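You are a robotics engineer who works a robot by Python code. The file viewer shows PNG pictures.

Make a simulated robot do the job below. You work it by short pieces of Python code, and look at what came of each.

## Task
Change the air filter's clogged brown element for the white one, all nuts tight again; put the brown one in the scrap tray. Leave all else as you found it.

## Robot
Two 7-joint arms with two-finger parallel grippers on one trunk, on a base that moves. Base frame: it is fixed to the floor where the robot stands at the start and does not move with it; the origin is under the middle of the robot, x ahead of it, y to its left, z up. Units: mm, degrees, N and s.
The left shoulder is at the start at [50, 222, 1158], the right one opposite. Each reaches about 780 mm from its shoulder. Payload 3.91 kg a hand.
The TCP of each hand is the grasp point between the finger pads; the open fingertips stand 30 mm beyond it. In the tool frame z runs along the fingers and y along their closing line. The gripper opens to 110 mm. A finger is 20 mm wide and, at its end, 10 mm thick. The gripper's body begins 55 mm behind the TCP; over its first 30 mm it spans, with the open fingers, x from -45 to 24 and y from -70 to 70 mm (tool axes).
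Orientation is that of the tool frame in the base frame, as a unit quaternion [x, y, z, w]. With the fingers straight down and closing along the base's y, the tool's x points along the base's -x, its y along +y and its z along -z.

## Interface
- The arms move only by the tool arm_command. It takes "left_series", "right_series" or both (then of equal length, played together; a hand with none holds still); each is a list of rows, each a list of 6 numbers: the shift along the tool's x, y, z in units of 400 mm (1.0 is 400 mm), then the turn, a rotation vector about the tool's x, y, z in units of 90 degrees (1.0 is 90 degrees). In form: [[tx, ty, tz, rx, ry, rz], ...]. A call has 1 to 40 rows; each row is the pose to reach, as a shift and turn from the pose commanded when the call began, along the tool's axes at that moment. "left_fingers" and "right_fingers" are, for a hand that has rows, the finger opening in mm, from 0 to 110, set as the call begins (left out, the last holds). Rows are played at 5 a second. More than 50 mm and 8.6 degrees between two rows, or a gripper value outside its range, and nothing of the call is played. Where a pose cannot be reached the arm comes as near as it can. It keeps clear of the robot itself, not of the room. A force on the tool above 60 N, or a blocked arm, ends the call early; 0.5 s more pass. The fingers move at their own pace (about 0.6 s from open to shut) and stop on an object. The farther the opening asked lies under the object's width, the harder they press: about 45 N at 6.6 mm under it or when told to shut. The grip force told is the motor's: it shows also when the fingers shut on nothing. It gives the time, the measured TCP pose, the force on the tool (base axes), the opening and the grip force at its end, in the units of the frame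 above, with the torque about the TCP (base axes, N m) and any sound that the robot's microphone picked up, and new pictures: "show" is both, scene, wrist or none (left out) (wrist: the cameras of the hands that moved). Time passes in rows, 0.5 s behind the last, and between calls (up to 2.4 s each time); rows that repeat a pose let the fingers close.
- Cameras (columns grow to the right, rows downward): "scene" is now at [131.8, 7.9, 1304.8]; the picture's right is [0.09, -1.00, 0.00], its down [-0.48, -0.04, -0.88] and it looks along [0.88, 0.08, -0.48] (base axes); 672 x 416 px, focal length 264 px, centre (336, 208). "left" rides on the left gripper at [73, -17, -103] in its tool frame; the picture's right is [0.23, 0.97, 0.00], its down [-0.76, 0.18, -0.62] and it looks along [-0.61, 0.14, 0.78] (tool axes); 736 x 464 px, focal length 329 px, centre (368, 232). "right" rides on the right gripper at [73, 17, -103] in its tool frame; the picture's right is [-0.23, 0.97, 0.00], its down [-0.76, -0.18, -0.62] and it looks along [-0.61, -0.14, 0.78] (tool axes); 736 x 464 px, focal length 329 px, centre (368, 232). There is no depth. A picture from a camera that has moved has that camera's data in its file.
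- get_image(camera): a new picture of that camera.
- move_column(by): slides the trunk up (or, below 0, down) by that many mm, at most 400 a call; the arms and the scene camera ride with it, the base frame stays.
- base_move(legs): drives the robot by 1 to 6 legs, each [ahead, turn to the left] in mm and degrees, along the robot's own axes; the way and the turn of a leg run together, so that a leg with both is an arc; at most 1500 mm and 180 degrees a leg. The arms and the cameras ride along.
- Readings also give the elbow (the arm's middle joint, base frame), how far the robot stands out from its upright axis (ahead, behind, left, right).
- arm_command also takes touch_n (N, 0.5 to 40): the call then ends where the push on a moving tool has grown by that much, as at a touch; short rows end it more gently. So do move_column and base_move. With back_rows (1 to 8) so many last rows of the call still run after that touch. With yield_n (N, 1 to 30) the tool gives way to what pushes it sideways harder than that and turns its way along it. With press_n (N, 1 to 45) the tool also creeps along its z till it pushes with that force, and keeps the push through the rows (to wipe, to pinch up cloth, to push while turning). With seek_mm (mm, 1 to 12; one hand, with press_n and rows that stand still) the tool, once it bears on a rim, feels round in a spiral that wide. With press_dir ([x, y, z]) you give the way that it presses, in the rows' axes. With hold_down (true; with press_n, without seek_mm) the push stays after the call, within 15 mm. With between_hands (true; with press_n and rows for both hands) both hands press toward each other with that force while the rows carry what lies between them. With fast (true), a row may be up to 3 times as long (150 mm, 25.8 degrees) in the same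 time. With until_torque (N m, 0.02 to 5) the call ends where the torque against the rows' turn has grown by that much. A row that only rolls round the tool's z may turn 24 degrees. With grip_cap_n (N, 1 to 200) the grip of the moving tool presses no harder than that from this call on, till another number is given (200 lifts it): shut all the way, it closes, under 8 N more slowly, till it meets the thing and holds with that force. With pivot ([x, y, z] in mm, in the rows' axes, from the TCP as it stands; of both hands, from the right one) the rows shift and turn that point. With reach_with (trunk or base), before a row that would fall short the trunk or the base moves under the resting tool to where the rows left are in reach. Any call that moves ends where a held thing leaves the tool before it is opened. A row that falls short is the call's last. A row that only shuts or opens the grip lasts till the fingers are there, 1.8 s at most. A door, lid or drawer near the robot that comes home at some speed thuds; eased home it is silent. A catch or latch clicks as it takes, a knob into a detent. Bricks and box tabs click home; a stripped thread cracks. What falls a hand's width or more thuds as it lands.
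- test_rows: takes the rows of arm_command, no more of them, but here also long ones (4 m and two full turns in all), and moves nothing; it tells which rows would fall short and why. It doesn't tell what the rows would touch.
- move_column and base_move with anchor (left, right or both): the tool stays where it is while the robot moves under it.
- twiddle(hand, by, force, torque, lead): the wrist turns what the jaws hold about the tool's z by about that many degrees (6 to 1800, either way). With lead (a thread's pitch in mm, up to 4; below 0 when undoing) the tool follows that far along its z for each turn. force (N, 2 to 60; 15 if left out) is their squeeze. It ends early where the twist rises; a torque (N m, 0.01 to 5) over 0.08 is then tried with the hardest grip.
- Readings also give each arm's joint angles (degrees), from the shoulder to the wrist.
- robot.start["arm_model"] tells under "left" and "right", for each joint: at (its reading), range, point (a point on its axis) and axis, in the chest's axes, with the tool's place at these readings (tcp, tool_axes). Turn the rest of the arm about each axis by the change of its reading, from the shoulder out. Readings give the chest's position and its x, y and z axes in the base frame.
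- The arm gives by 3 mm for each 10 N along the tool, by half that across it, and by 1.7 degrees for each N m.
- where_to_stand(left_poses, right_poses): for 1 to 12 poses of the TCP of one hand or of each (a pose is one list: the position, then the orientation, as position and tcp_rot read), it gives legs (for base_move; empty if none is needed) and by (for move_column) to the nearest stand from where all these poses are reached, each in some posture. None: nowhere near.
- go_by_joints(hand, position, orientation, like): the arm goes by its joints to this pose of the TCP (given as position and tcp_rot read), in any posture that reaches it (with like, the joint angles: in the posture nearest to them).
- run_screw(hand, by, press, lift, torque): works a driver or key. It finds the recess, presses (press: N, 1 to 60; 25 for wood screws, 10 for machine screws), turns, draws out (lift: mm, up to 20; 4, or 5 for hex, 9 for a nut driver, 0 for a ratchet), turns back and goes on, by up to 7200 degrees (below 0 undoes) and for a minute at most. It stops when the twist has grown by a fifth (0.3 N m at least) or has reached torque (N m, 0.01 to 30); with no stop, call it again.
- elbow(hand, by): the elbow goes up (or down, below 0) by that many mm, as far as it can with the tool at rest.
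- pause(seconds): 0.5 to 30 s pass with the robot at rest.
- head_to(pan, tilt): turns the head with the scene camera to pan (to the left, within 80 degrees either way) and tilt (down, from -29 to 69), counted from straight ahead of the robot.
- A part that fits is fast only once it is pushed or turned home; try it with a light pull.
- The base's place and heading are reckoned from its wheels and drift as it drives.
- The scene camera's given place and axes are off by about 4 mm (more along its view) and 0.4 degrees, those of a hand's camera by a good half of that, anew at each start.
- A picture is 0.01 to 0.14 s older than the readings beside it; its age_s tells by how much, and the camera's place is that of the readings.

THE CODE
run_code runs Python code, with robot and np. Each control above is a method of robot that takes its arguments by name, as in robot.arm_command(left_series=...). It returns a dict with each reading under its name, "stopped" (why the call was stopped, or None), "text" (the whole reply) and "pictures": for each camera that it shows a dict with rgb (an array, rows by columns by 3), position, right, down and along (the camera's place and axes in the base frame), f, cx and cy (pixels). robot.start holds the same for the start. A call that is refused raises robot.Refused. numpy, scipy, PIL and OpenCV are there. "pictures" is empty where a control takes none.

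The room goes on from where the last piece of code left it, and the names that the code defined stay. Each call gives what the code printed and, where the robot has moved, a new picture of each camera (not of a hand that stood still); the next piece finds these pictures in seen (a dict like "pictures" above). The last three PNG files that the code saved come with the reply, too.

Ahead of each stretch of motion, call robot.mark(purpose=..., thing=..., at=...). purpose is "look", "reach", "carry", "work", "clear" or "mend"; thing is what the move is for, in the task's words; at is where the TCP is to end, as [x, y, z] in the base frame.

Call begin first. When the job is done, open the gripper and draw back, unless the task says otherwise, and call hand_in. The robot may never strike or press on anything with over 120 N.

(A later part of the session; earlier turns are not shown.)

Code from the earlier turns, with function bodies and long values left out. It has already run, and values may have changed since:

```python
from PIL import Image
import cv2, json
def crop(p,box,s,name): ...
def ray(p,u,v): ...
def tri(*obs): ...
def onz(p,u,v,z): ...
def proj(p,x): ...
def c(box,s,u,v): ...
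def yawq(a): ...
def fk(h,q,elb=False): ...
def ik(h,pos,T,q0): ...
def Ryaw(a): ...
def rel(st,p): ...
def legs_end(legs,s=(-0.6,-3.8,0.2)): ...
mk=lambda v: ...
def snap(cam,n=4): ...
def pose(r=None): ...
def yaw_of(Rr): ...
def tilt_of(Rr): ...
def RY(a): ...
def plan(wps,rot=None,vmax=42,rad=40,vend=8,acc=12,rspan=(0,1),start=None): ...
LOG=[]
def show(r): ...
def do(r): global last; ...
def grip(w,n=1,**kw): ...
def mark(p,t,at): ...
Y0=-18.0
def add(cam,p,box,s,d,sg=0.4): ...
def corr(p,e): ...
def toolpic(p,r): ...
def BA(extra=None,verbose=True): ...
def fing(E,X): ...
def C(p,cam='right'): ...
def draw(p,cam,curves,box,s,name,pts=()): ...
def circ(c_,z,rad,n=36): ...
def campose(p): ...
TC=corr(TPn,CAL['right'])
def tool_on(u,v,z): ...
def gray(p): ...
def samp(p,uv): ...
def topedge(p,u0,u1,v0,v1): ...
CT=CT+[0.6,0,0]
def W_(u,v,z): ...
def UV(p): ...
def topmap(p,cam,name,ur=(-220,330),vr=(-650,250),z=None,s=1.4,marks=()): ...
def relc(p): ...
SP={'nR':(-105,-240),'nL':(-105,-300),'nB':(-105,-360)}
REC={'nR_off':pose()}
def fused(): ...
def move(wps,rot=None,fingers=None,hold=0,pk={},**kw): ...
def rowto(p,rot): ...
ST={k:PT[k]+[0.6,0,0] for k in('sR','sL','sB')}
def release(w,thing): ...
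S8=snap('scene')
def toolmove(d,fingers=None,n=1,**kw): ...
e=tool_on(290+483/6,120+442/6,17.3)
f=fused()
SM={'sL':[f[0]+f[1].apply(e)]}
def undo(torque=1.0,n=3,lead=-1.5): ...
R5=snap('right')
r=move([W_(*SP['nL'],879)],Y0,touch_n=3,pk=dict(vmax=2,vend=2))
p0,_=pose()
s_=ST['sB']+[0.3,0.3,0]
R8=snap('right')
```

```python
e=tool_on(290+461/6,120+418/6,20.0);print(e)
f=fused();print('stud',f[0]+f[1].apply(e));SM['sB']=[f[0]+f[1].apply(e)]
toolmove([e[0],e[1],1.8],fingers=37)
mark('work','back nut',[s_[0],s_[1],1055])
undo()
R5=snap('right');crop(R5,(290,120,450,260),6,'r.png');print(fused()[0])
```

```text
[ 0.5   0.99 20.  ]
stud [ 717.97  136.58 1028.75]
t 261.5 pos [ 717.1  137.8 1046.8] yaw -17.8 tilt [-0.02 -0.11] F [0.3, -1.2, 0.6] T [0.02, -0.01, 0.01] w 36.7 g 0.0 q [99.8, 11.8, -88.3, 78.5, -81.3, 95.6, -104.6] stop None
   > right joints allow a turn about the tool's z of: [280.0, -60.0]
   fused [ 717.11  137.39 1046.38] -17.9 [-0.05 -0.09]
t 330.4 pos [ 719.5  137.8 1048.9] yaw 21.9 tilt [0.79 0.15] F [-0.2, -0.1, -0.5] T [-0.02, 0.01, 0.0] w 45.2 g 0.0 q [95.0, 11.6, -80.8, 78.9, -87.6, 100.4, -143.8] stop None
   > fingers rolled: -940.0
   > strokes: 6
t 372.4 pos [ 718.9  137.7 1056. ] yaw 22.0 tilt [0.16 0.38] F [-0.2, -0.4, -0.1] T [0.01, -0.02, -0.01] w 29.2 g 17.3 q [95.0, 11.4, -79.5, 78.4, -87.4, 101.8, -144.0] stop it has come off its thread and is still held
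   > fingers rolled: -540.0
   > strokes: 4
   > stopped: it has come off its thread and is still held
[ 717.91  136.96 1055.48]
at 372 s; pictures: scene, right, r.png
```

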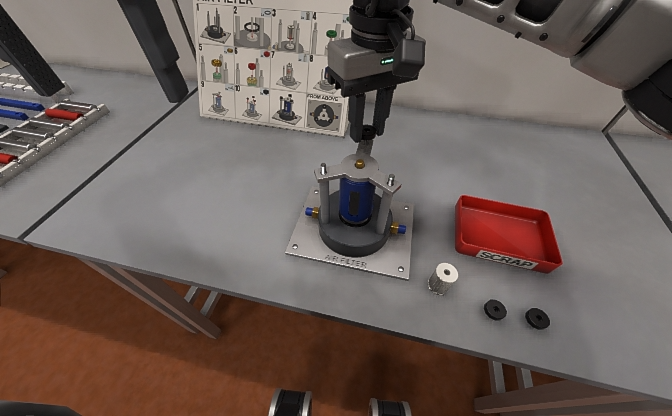

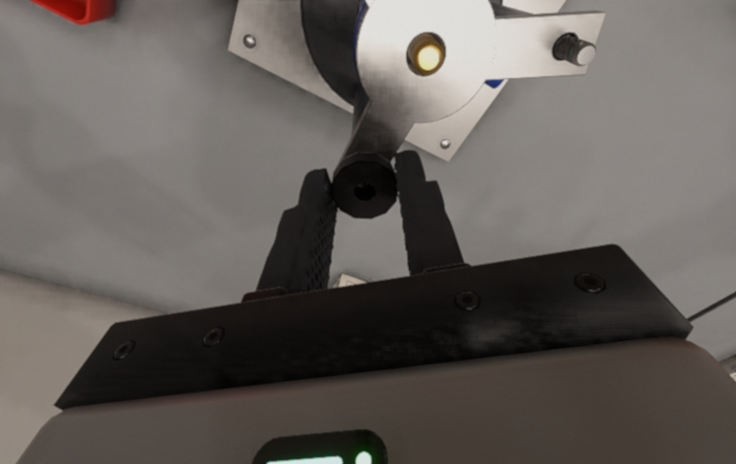

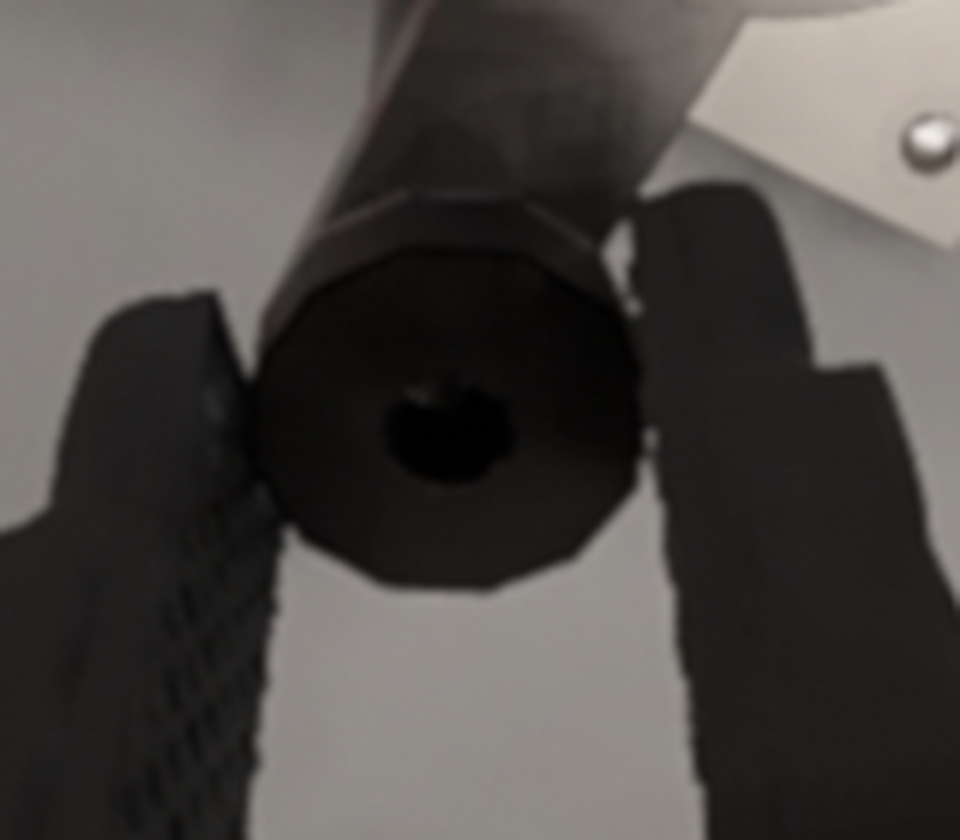

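```python
REC['nB_off']=fused();R10=R5
p0,_=pose()
mark('carry','back nut',W_(*SP['nB'],885))
move([[p0[0],p0[1],1100],W_(-10,-150,1090),W_(*SP['nB'],1000),W_(*SP['nB'],891)],Y0,pk=dict(rad=[25,80,70],rspan=(0.08,0.85)))
r=move([W_(*SP['nB'],879)],Y0,touch_n=3,pk=dict(vmax=2,vend=2))
assert r['stopped']
REC['nB_put']=fused()
release(44,'back nut')
p0,_=pose()
CT[:2]=(np.array([623.9,117.5])+SM['sL'][0][:2]+SM['sB'][0][:2])/3;print(CT)
mark('reach','clamp plate',W_(7.5,0,1038.5))
move([[p0[0],p0[1],1095],W_(7.5,0,1095),W_(7.5,0,1068)],Y0,fingers=44,pk=dict(rad=[140,25]))
R11=snap('right');crop(R11,(200,40,560,280),3.5,'r.png')
```

```text
t 376.2 pos [ 452.8 -157.7  889.6] yaw -17.8 tilt [ 0.11 -0.02] F [0.0, 0.5, -0.6] T [0.03, -0.01, -0.04] w 28.9 g 43.3 q [77.2, 94.8, -96.7, 136.9, -103.8, 76.0, -128.3] stop None
   > right joints allow a turn about the tool's z of: [300.0, -40.0]
   fused [ 452.9  -157.15  890.19] -17.8 [ 0.09 -0.09]
t 377.8 pos [ 455.3 -155.5  884.1] yaw -17.8 tilt [ 0.11 -0.02] F [-0.1, 0.4, 0.8] T [0.01, 0.03, -0.05] w 28.9 g 42.9 q [76.3, 93.9, -97.3, 136.4, -105.0, 75.0, -127.6] stop stopped in row 6 (right hand): the force on the tool changed by as much as was asked; the commanded pose now lies on the row's line, as far along as the tool got
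   > right joints allow a turn about the tool's z of: [300.0, -40.0]
   > stopped in row 6 (right hand): the force on the tool changed by as much as was asked; the commanded pose now lies on the row's line, as far along as the tool got
   fused [ 454.89 -155.62  884.  ] -17.8 [ 0.07 -0.06]
t 378.4 pos [ 454.1 -155.1  883.1] yaw -17.8 tilt [ 0.11 -0.02] F [-0.1, -0.3, -0.2] T [0.01, 0.01, -0.03] w 43.9 g 0.1 q [76.2, 94.1, -97.3, 136.6, -105.1, 74.9, -127.6] stop None
   > right joints allow a turn about the tool's z of: [300.0, -40.0]
[ 665.35  154.21 1028.75]
t 382.2 pos [ 677.2  149.8 1068.4] yaw -18.3 tilt [-0.11  0.02] F [-0.1, 0.4, -0.6] T [0.02, 0.04, 0.03] w 43.9 g 0.0 q [101.4, 13.5, -84.6, 87.8, -79.1, 98.2, -96.0] stop None
   > right joints allow a turn about the tool's z of: [300.0, -70.0]
   fused [ 677.04  149.74 1068.97] -18.3 [-0.1   0.06]
at 382 s; pictures: scene, right, r.png
```

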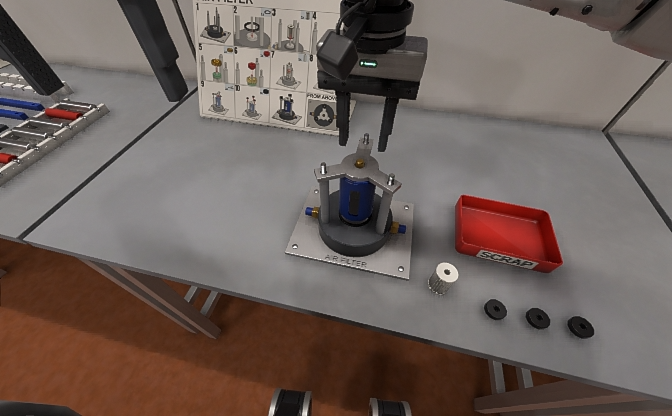

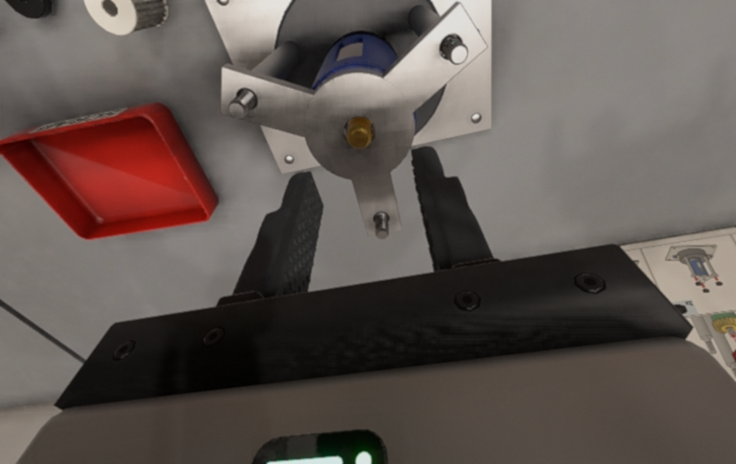

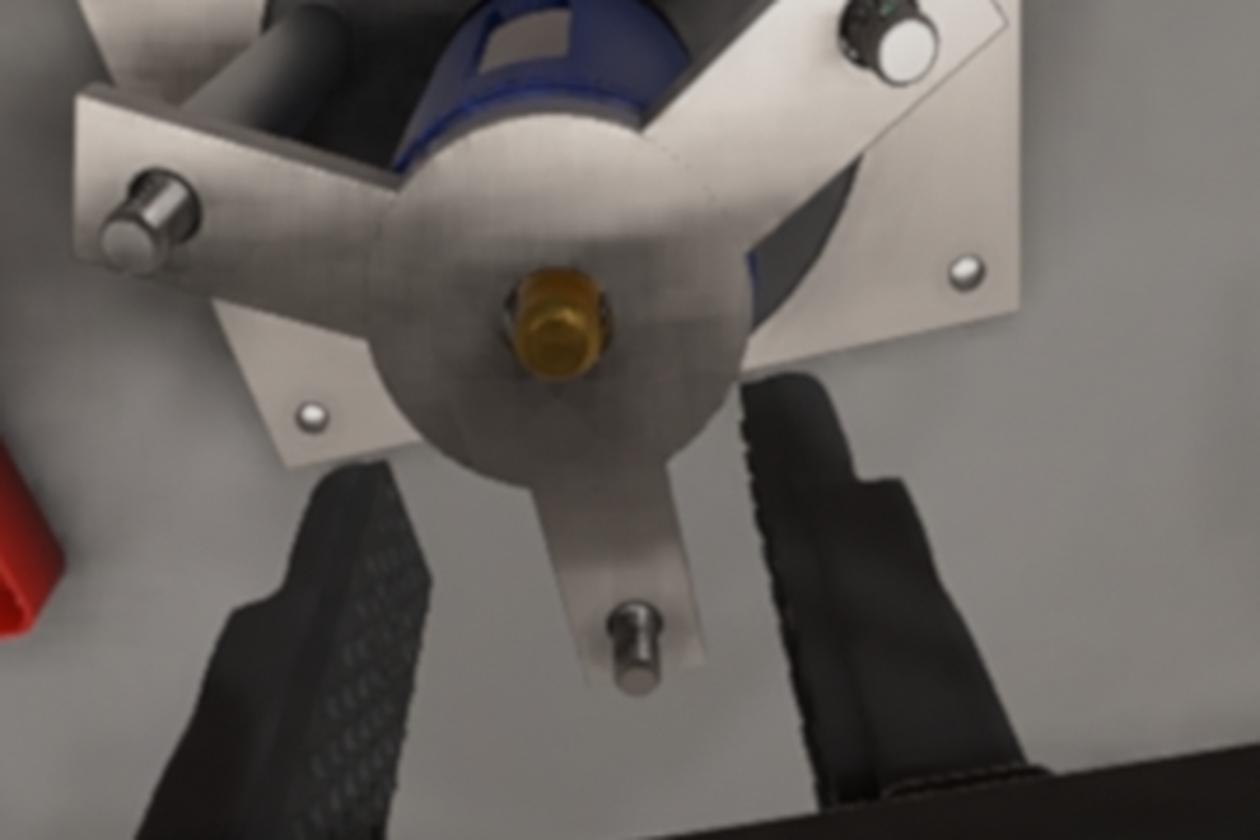

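```python
def Tpic(p,f):
    # calibrated hand picture, placed by the fused pose
    q=dict(TC);q['position']=f[0]+f[1].apply(TC['position'])
    for k in('right','down','along'): q[k]=f[1].apply(TC[k])
    q['rgb']=p['rgb'];return q
def draw2(q,curves,box,s,name,gam=0.7):
    im=np.array(Image.fromarray(np.asarray(q['rgb']).clip(0,255).astype(np.uint8)).crop(box).resize((int((box[2]-box[0])*s),int((box[3]-box[1])*s)),Image.LANCZOS))
    im=(255*(im/255.)**gam).astype(np.uint8)
    cols=[(0,255,0),(255,255,0),(0,255,255),(255,0,255),(255,128,0),(255,255,255)]
    for i,cv in enumerate(curves):
        for x in cv:
            uv=(proj(q,x)-box[:2])*s;cv2.circle(im,(int(uv[0]),int(uv[1])),1,cols[i%6],-1)
    Image.fromarray(im).save(name)
f11=fused();Q=Tpic(R11,f11);b=(200,40)
for n,uv,z in [('sR',(129,247),1028.7),('sL',(906,52),1028.7),('sB',(638,681),1028.7),('hR',(162,209),1013),('hB',(634,625),1013),('hC',(557,314),1013),('j1',(402,190),1013),('j2',(642,133),1013),('j3',(750,252),1013),('j4',(667,463),1013),('j5',(532,488),1013),('j6',(368,340),1013),('c1',(78,97),1013),('c2',(75,256),1013),('c3',(1005,24),1013),('c4',(705,663),1013)]:
    p=onz(Q,*c(b,3.5,*uv),z);print(n,p,UV(p),np.linalg.norm(UV(p)).round(1))
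draw2(Q,[circ(CT,1013,27,60),circ(CT,1008,27,60),circ(CT,1013,7.5,20)],(200,0,520,250),4,'r.png')
```

```text
sR [ 624.04  117.15 1028.7 ] [-27.84 -48.01] 55.5
sL [ 653.79  207.38 1028.7 ] [-27.43  47.  ] 54.4
sB [ 716.79  136.6  1028.7 ] [54.36 -0.85] 54.4
hR [ 623.89  116.71 1013.  ] [-27.85 -48.47] 55.9
hB [ 716.97  136.36 1013.  ] [54.6  -1.03] 54.6
hC [ 663.8   154.33 1013.  ] [-1.52 -0.36] 1.6
j1 [ 638.74  145.74 1013.  ] [-22.7  -16.27] 27.9
j2 [ 649.25  176.55 1013.  ] [-22.22  16.28] 27.5
j3 [ 670.26  181.69 1013.  ] [-3.83 27.66] 27.9
j4 [ 692.7   156.24 1013.  ] [25.38 10.39] 27.4
j5 [ 685.46  135.96 1013.  ] [ 24.76 -11.14] 27.2
j6 [ 652.82  128.98 1013.  ] [ -4.12 -27.87] 28.2
c1 [ 608.22  117.47 1013.  ] [-42.99 -52.59] 67.9
c2 [ 622.25  101.99 1013.  ] [-24.86 -62.98] 67.7
c3 [ 661.65  220.8  1013.  ] [-24.1   62.19] 66.7
c4 [ 730.69  142.91 1013.  ] [65.63  9.44] 66.3
at 382 s; pictures: r.png
```

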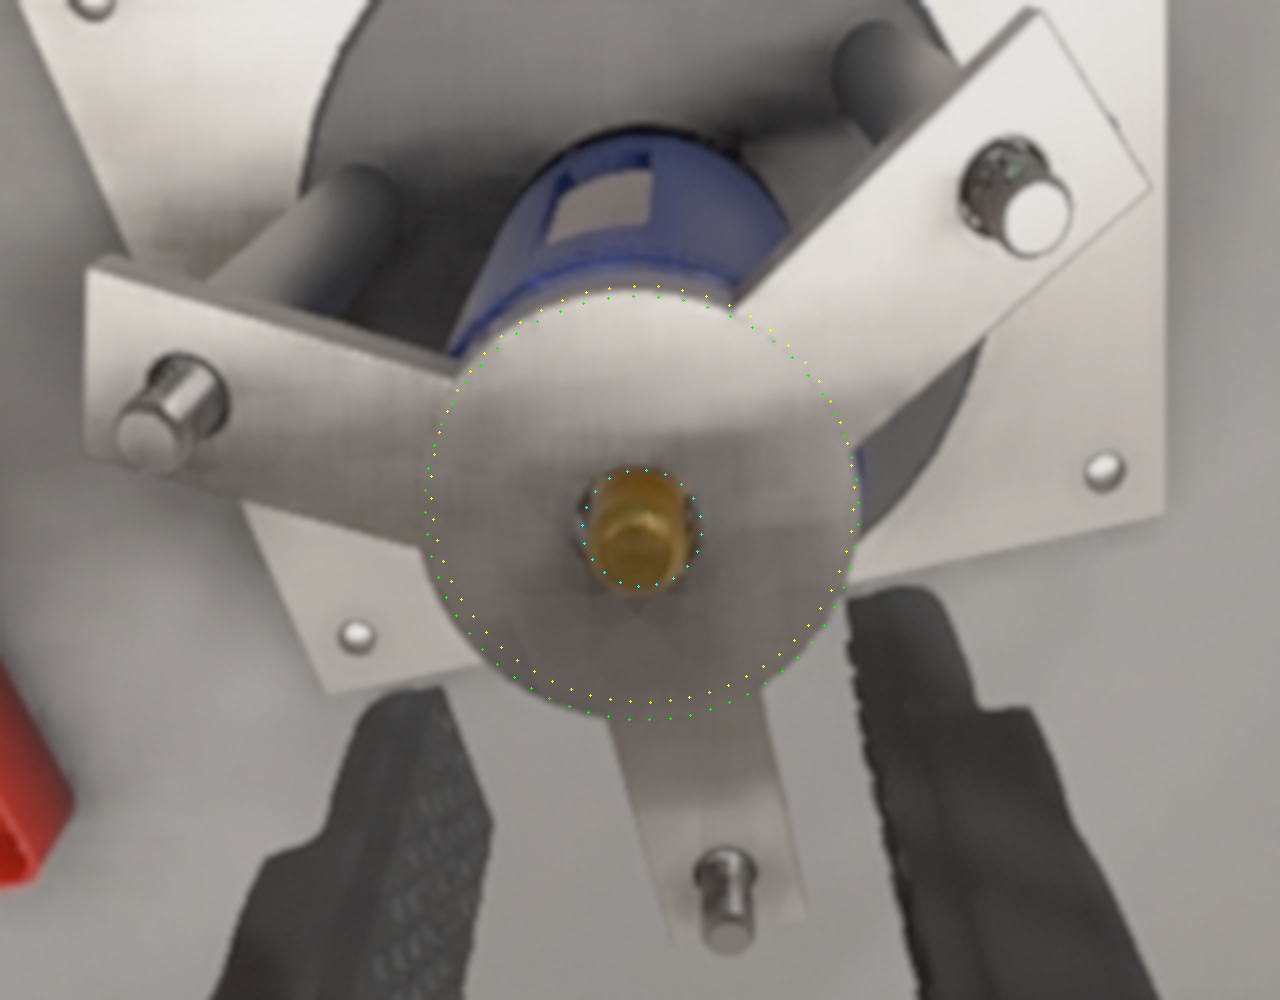

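```python
CT[:2]=[664.9,153.9]
move([W_(7,0,1039)],Y0,fingers=68,pk=dict(vmax=8,vend=2,acc=2))
R12=snap('right');f12=fused();crop(R12,(200,40,560,280),3.5,'r.png')
S12=snap('scene');crop(S12,(310,120,410,210),9,'s.png')
```

```text
t 384.2 pos [ 669.5  151.  1041.7] yaw -17.9 tilt [0.05 0.34] F [0.9, -1.1, 2.0] T [0.07, 0.0, -0.02] w 67.7 g 0.0 q [99.8, 14.8, -87.2, 91.7, -80.3, 94.7, -94.4] stop None
   > right joints allow a turn about the tool's z of: [300.0, -70.0]
   fused [ 669.2   150.94 1041.9 ] -17.9 [0.08 0.25]
at 384 s; pictures: scene, right, r.png, s.png
```

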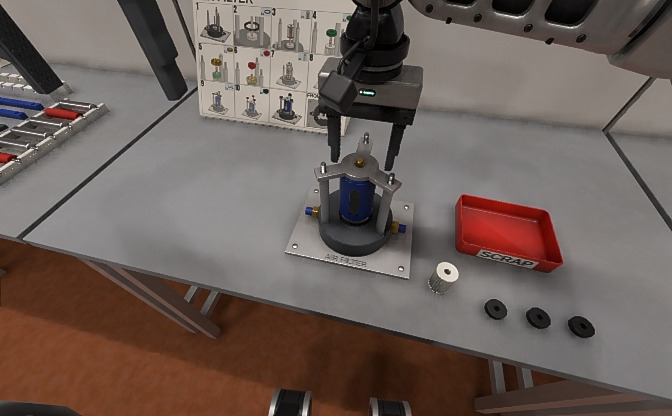

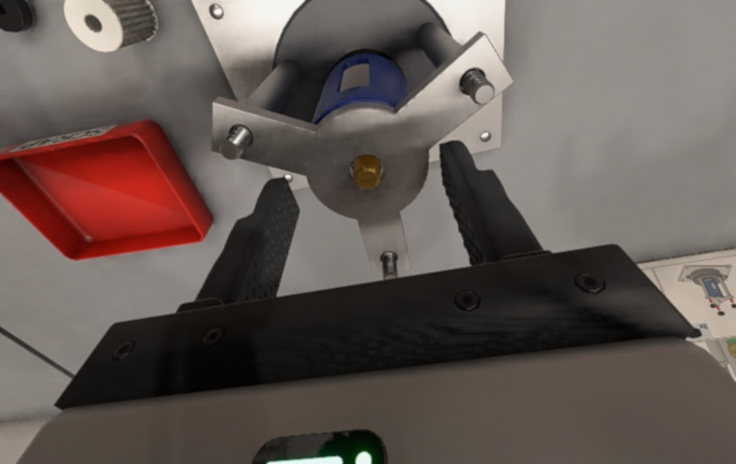

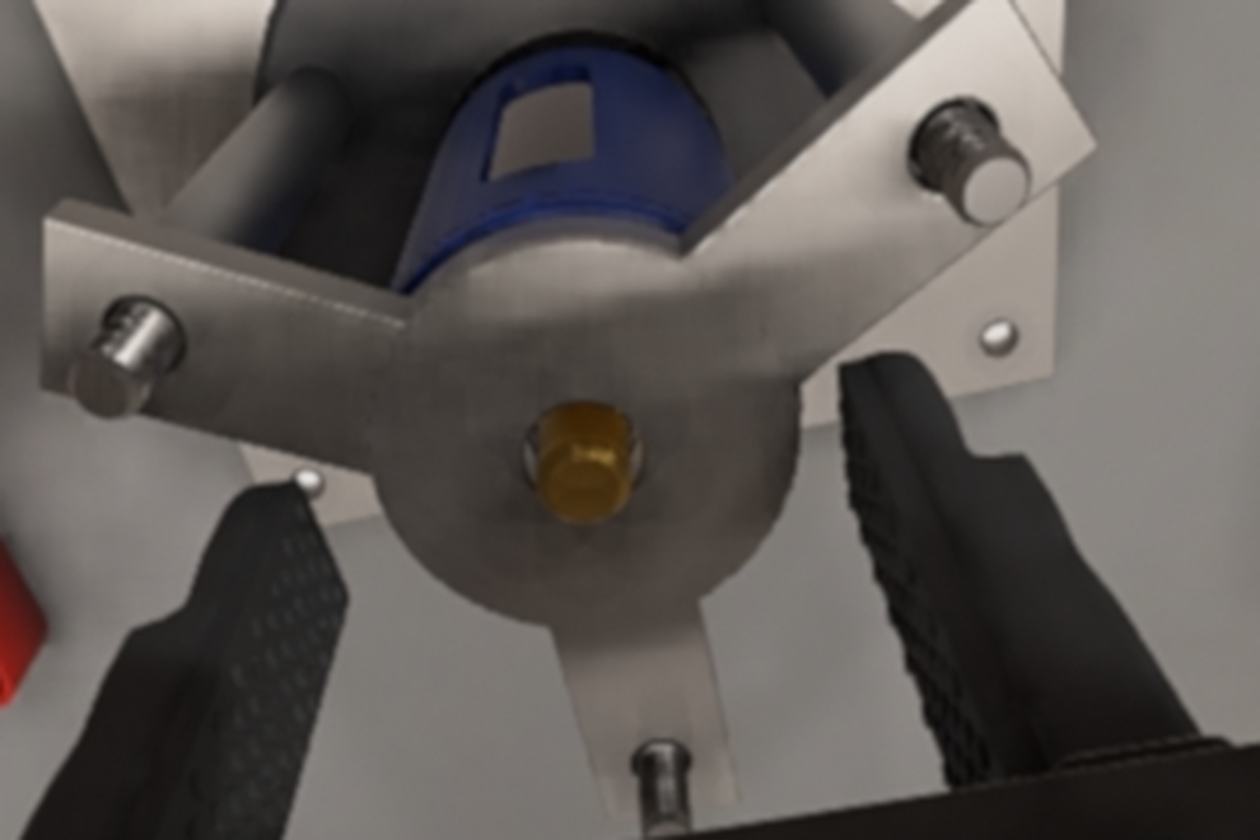

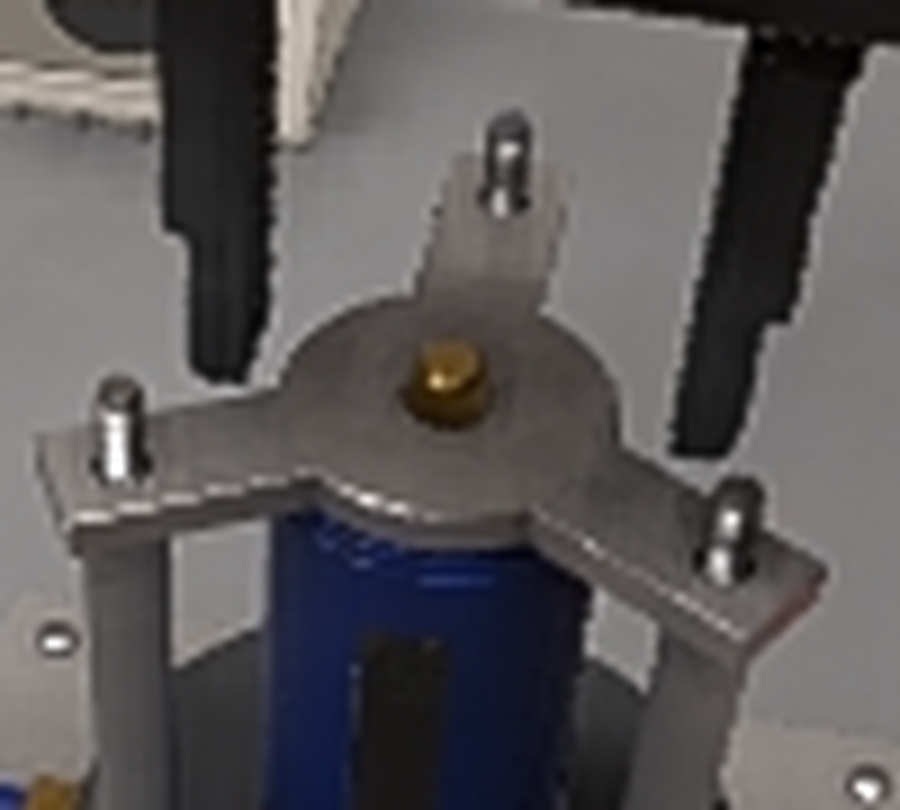

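```python
g=robot.get_image(camera='right');print(g['text'],g.keys());print(campose(g['pictures']['right'])[0])
for l in LOG[-8:]: print(l['time'],l['chest position'],l['trunk travel left (down, up)'],l['right_position'],l['left_position'])
Q=Tpic(R12,f12)
for n,uv,z in [('sR',(104,387),1028.7),('sL',(995,192),1028.7),('hR',(141,335),1013),('hB',(662,762),1013),('j1',(408,324),1013),('j2',(686,255),1013),('j3',(800,386),1013),('j4',(700,597),1013),('j5',(551,626),1013),('j6',(374,473),1013)]:
    p=onz(Q,*c(b,3.5,*uv),z);print(n,p,UV(p),np.linalg.norm(UV(p)).round(1))
```

```text
taken dict_keys(['stopped', 'text', 'taken', 'pictures'])
[ 668.9   150.89 1042.1 ]
261.5 [257.2, 225.4, 1155.3] [-396.0, 86.0] [717.1, 137.8, 1046.8] [623.2, 393.7, 1181.0]
330.4 [257.3, 225.4, 1155.3] [-397.0, 86.0] [719.5, 137.8, 1048.9] [623.2, 393.7, 1181.0]
372.4 [257.3, 225.4, 1155.3] [-397.0, 86.0] [718.9, 137.7, 1056.0] [623.2, 393.7, 1181.0]
376.2 [255.8, 224.9, 1156.2] [-397.0, 86.0] [452.8, -157.7, 889.6] [623.2, 393.7, 1181.0]
377.8 [255.7, 225.0, 1156.2] [-397.0, 85.0] [455.3, -155.5, 884.1] [623.2, 393.8, 1181.0]
378.4 [255.8, 224.9, 1156.2] [-397.0, 85.0] [454.1, -155.1, 883.1] [623.3, 393.7, 1181.0]
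382.2 [256.7, 225.1, 1153.6] [-397.0, 85.0] [677.2, 149.8, 1068.4] [623.2, 393.8, 1181.0]
384.2 [256.2, 225.2, 1152.0] [-397.0, 85.0] [669.5, 151.0, 1041.7] [623.1, 393.7, 1181.0]
sR [ 623.85  118.59 1028.7 ] [-28.13 -46.27] 54.2
sL [ 654.15  208.15 1028.7 ] [-26.99  48.27] 55.3
hR [ 623.91  117.64 1013.  ] [-27.78 -47.16] 54.7
hB [ 717.23  137.46 1013.  ] [54.85  0.54] 54.9
j1 [ 639.28  145.71 1013.  ] [-21.83 -15.71] 26.9
j2 [ 649.16  177.84 1013.  ] [-22.36  17.91] 28.7
j3 [ 670.62  182.37 1013.  ] [-3.36 28.85] 29.0
j4 [ 692.31  157.18 1013.  ] [25.06 11.59] 27.6
j5 [ 685.73  136.62 1013.  ] [ 25.15 -10.  ] 27.1
j6 [ 653.05  130.06 1013.  ] [ -3.9  -26.33] 26.6
at 384 s; pictures: none, as the robot has not moved
```

```python
toolmove([-1.8,2.1,2.8],fingers=61,n=2)
grip(40,grip_cap_n=45)
R13=snap('right');f13=fused();print(f13[0]);crop(R13,(200,40,560,280),3.5,'r.png')
S12=snap('scene');crop(S12,(310,120,410,210),9,'s.png')
```

```text
t 384.7 pos [ 669.9  151.4 1042. ] yaw -17.7 tilt [0.11 0.68] F [-2.6, -1.4, 8.3] T [0.26, 0.06, 0.06] w 60.4 g 0.2 q [99.6, 14.7, -87.1, 91.3, -80.4, 94.4, -94.8] stop None
   > right joints allow a turn about the tool's z of: [300.0, -70.0]
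   fused [ 669.61  151.88 1041.41] -17.8 [0.09 0.69]
t 385.3 pos [ 672.9  152.  1042.8] yaw -17.7 tilt [0.13 0.1 ] F [-0.1, -3.7, 11.6] T [-0.24, 0.16, 0.06] w 40.4 g 1.1 q [99.8, 14.2, -87.3, 90.7, -80.5, 95.0, -95.0] stop None
   > right joints allow a turn about the tool's z of: [300.0, -70.0]
[ 671.85  151.5  1042.4 ]
at 385 s; pictures: scene, right, r.png, s.png
```

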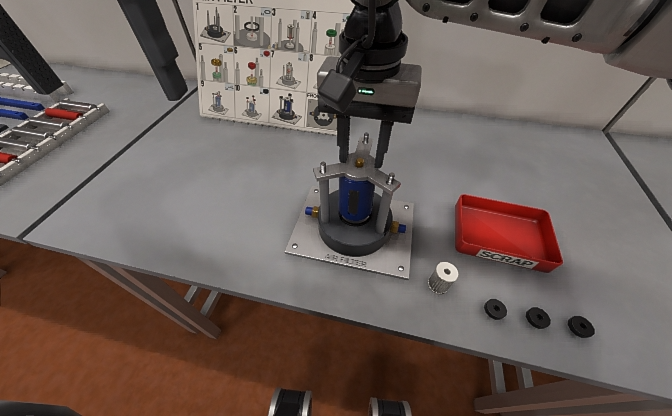

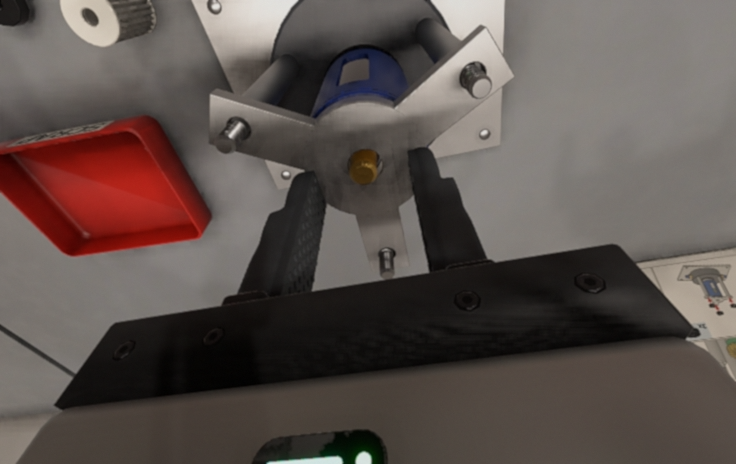

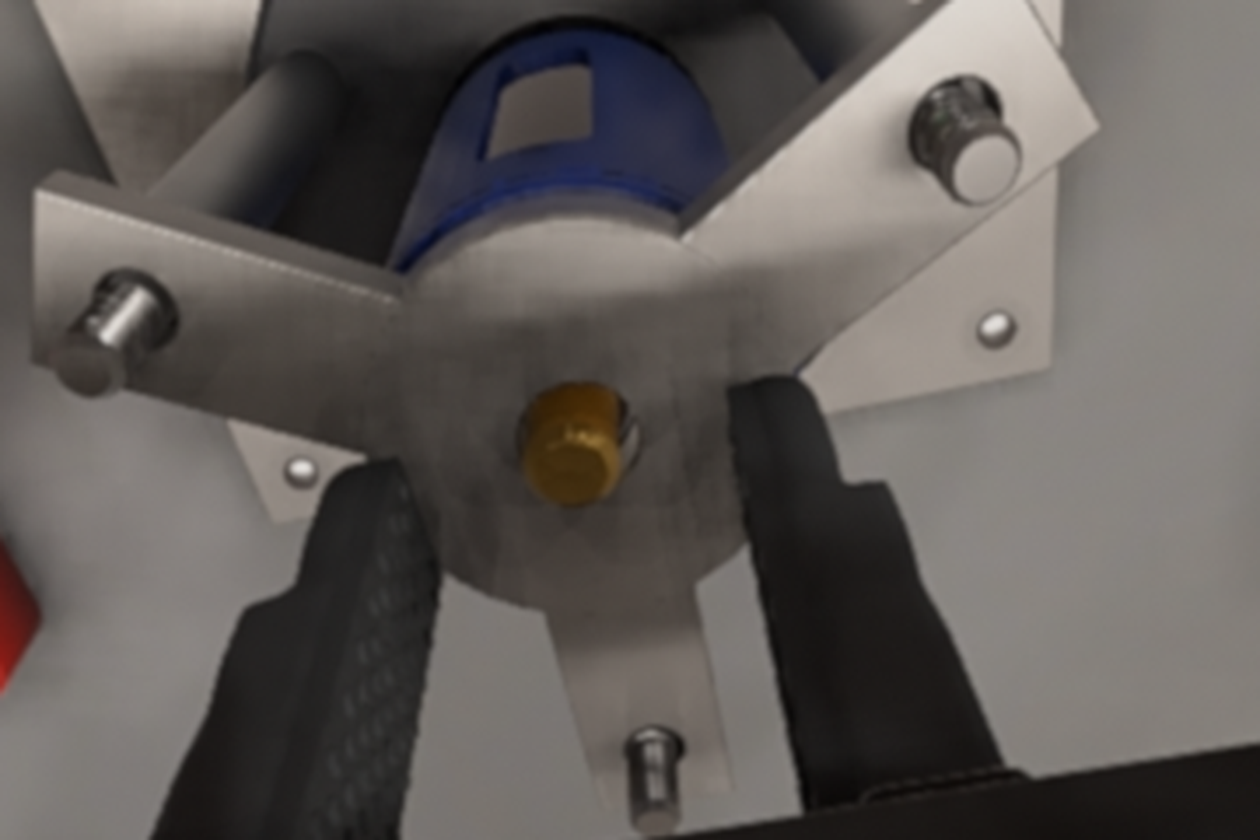

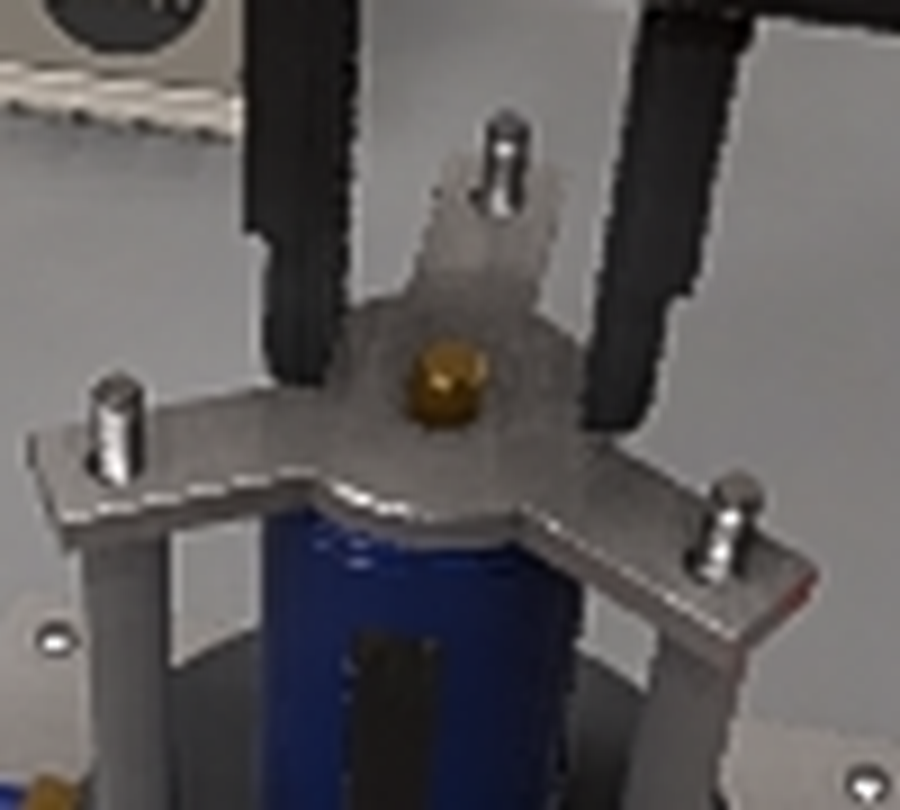

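```python
mark('mend','clamp plate',W_(8,0,1038))
toolmove([-1.0,0,-7.5],fingers=72,n=2)
f=fused();print(UV(f[0]))
R14=snap('right');Q=Tpic(R14,f);crop(R14,(200,40,560,280),3.5,'r.png')
```

```text
t 386.0 pos [ 671.4  153.2 1044.1] yaw -17.7 tilt [0.13 0.1 ] F [-0.2, 0.0, 0.5] T [0.0, -0.01, -0.06] w 71.7 g 0.0 q [100.0, 13.9, -87.1, 90.5, -80.3, 95.1, -94.8] stop None
   > right joints allow a turn about the tool's z of: [300.0, -70.0]
   fused [ 671.76  152.83 1044.13] -17.7 [0.12 0.02]
[6.86 1.1 ]
at 386 s; pictures: scene, right, r.png
```

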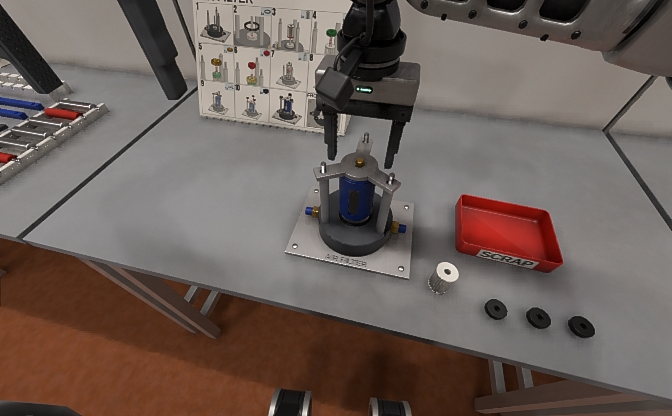

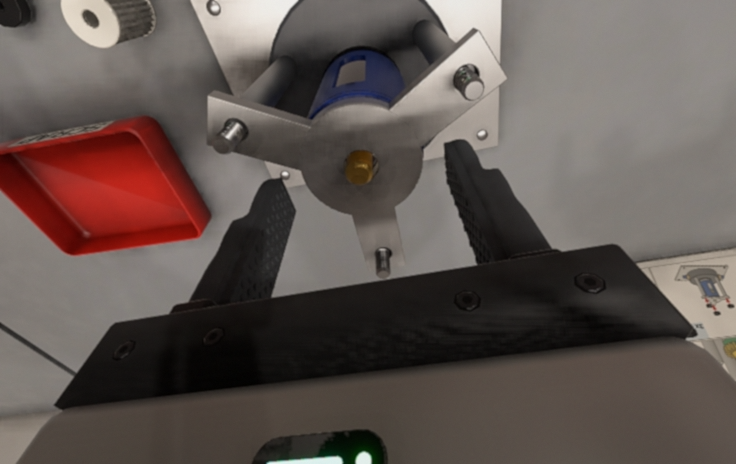

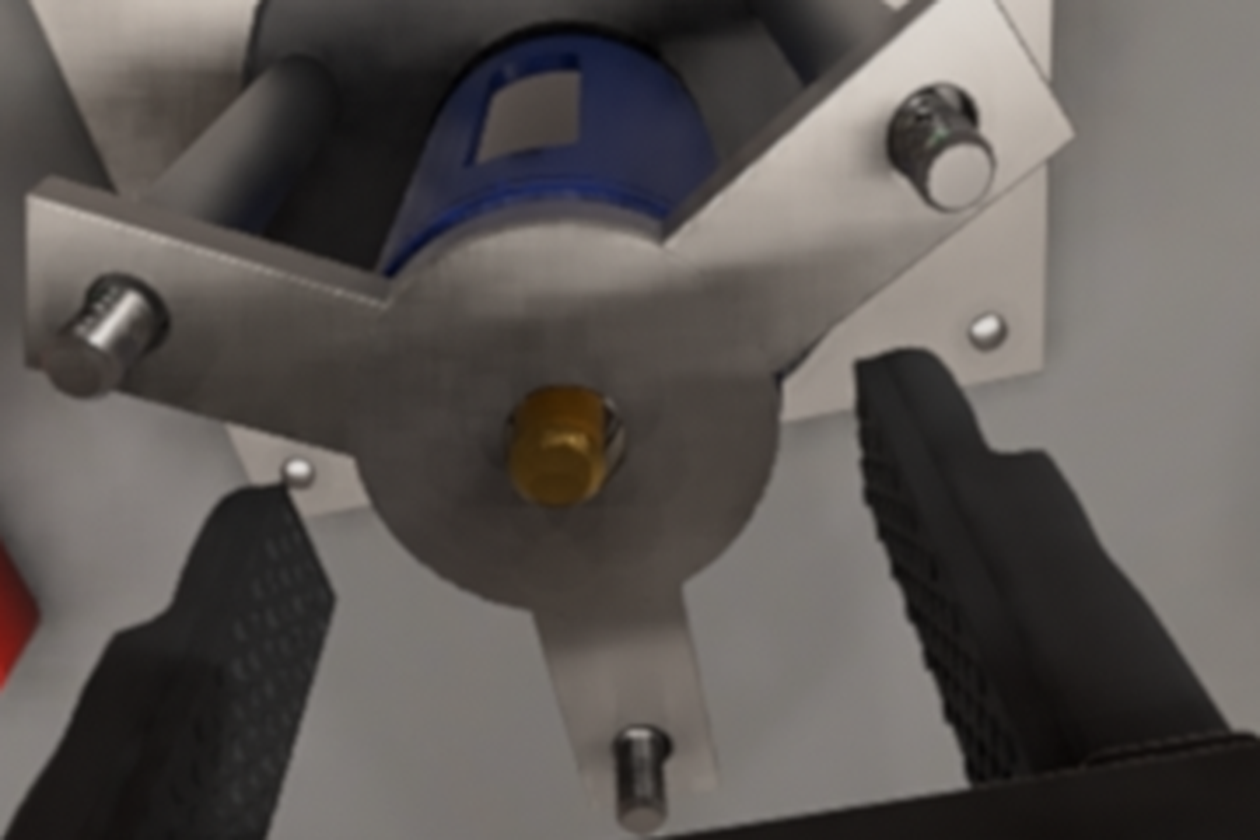

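```python
J=np.array([tool_on(*c(b,3.5,*uv),31.6) for uv in[(385,306),(665,247),(782,380),(686,581),(534,611),(356,457)]]);print(J,J.mean(0))
cx,cy=J.mean(0)[:2]
r=toolmove([cx-8.0,cy,6.3],n=3,touch_n=3)
print(UV(fused()[0]))
if not r['stopped']:
    mark('reach','clamp plate',W_(8,0,1038))
    grip(40)
R13=snap('right');f13=fused();print(f13[0]);crop(R13,(200,40,560,280),3.5,'r.png')
S12=snap('scene');crop(S12,(310,120,410,210),9,'s.png')
```

```text
[[ 28.63 -16.98  31.6 ]
 [ 27.9   17.09  31.6 ]
 [  8.38  28.33  31.6 ]
 [-18.76  11.33  31.6 ]
 [-18.91 -10.97  31.6 ]
 [ 10.33 -27.39  31.6 ]] [ 6.26  0.24 31.6 ]
t 387.0 pos [ 674.3  152.9 1037.2] yaw -17.7 tilt [0.13 0.1 ] F [1.1, 1.1, -0.3] T [0.0, 0.0, 0.04] w 71.7 g 0.1 q [99.5, 14.0, -87.6, 90.4, -80.9, 94.6, -95.1] stop None
   > right joints allow a turn about the tool's z of: [300.0, -70.0]
   fused [ 673.7   153.05 1037.89] -17.8 [ 0.07 -0.01]
[8.64 1.91]
t 387.6 pos [ 674.4  152.7 1037. ] yaw -17.7 tilt [0.13 0.1 ] F [0.4, -0.2, 0.1] T [0.01, 0.01, 0.04] w 54.9 g 45.0 q [99.4, 14.0, -87.6, 90.4, -80.9, 94.6, -95.1] stop None
   > right joints allow a turn about the tool's z of: [300.0, -70.0]
[ 673.82  152.86 1037.75]
at 388 s; pictures: scene, right, r.png, s.png
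```

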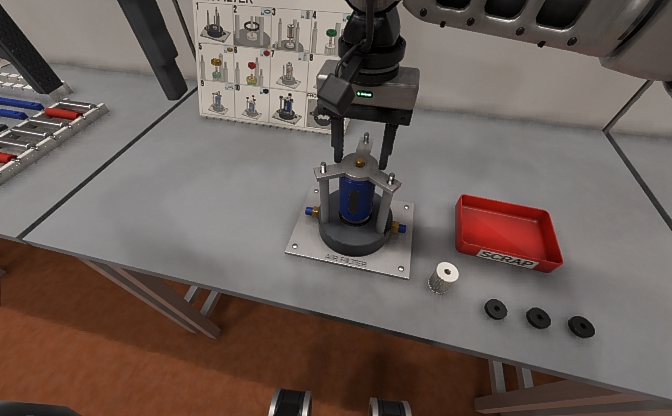

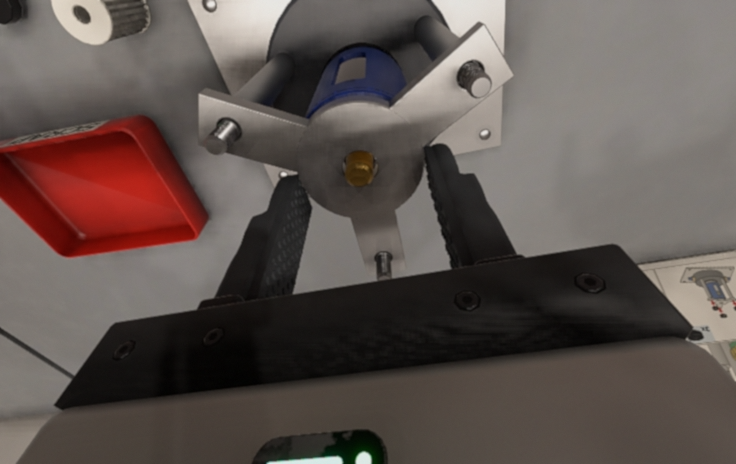

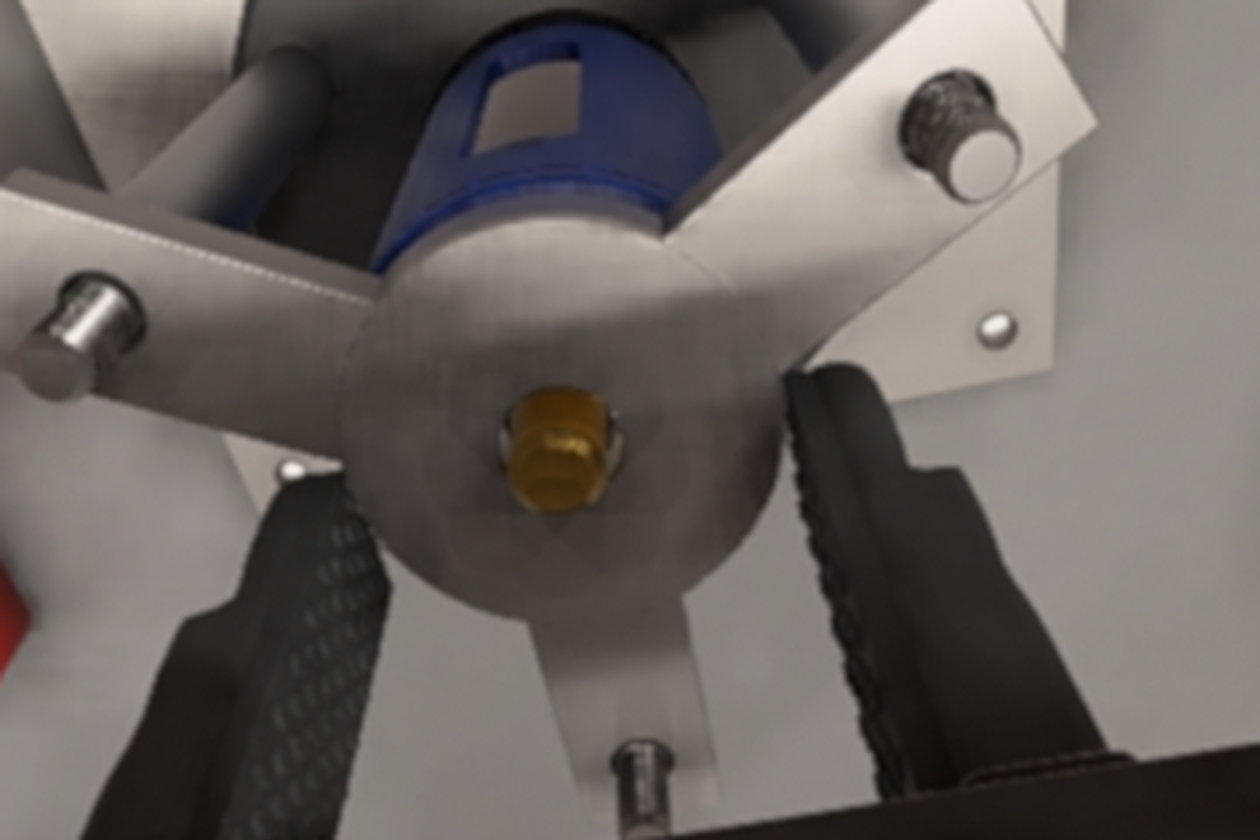

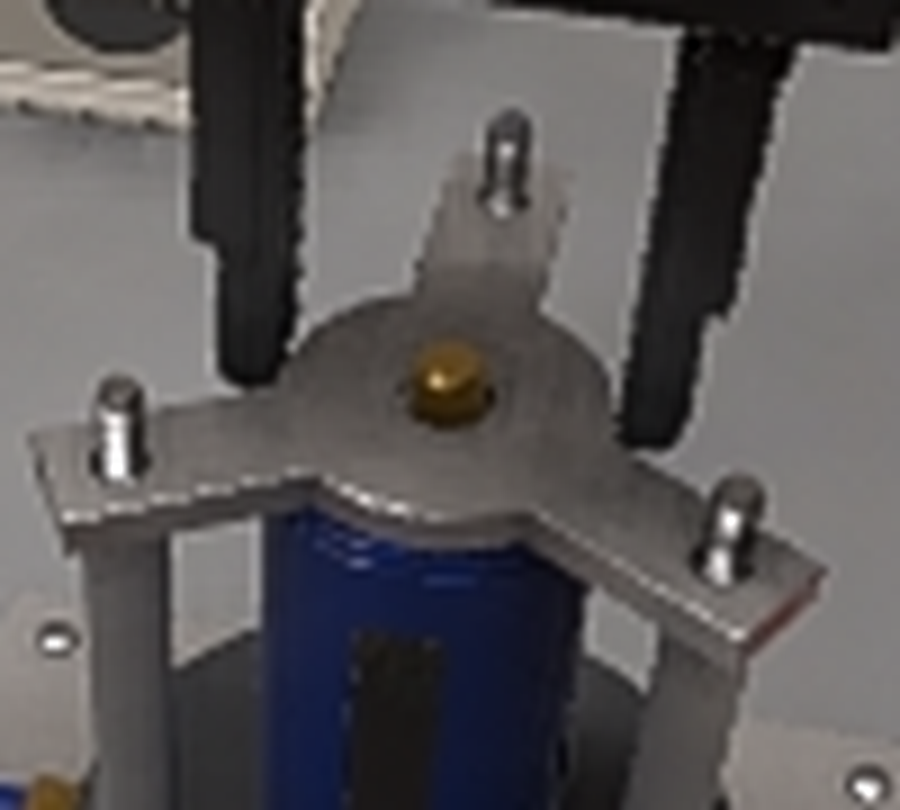

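```python
REC['plate_on']=f13;R_plate_on=R13
mark('carry','clamp plate',W_(38,-450,881))
p0=f13[0]
r=move([p0+[0,0,26]],None,touch_n=12,pk=dict(vmax=5,vend=3))
R15=snap('right');f15=fused();crop(R15,(180,20,560,280),3.3,'r.png')
S12=snap('scene');crop(S12,(310,110,410,200),9,'s.png')
```

```text
t 389.3 pos [ 675.8  152.  1062.9] yaw -17.7 tilt [ 0.23 -0.04] F [-0.6, 0.8, -1.5] T [-0.04, 0.01, 0.03] w 54.9 g 44.9 q [101.7, 13.5, -85.8, 88.5, -78.9, 97.1, -95.9] stop None
   > right joints allow a turn about the tool's z of: [300.0, -70.0]
   fused [ 675.8   152.21 1062.79] -17.7 [ 0.18 -0.04]
at 389 s; pictures: scene, right, r.png, s.png
```

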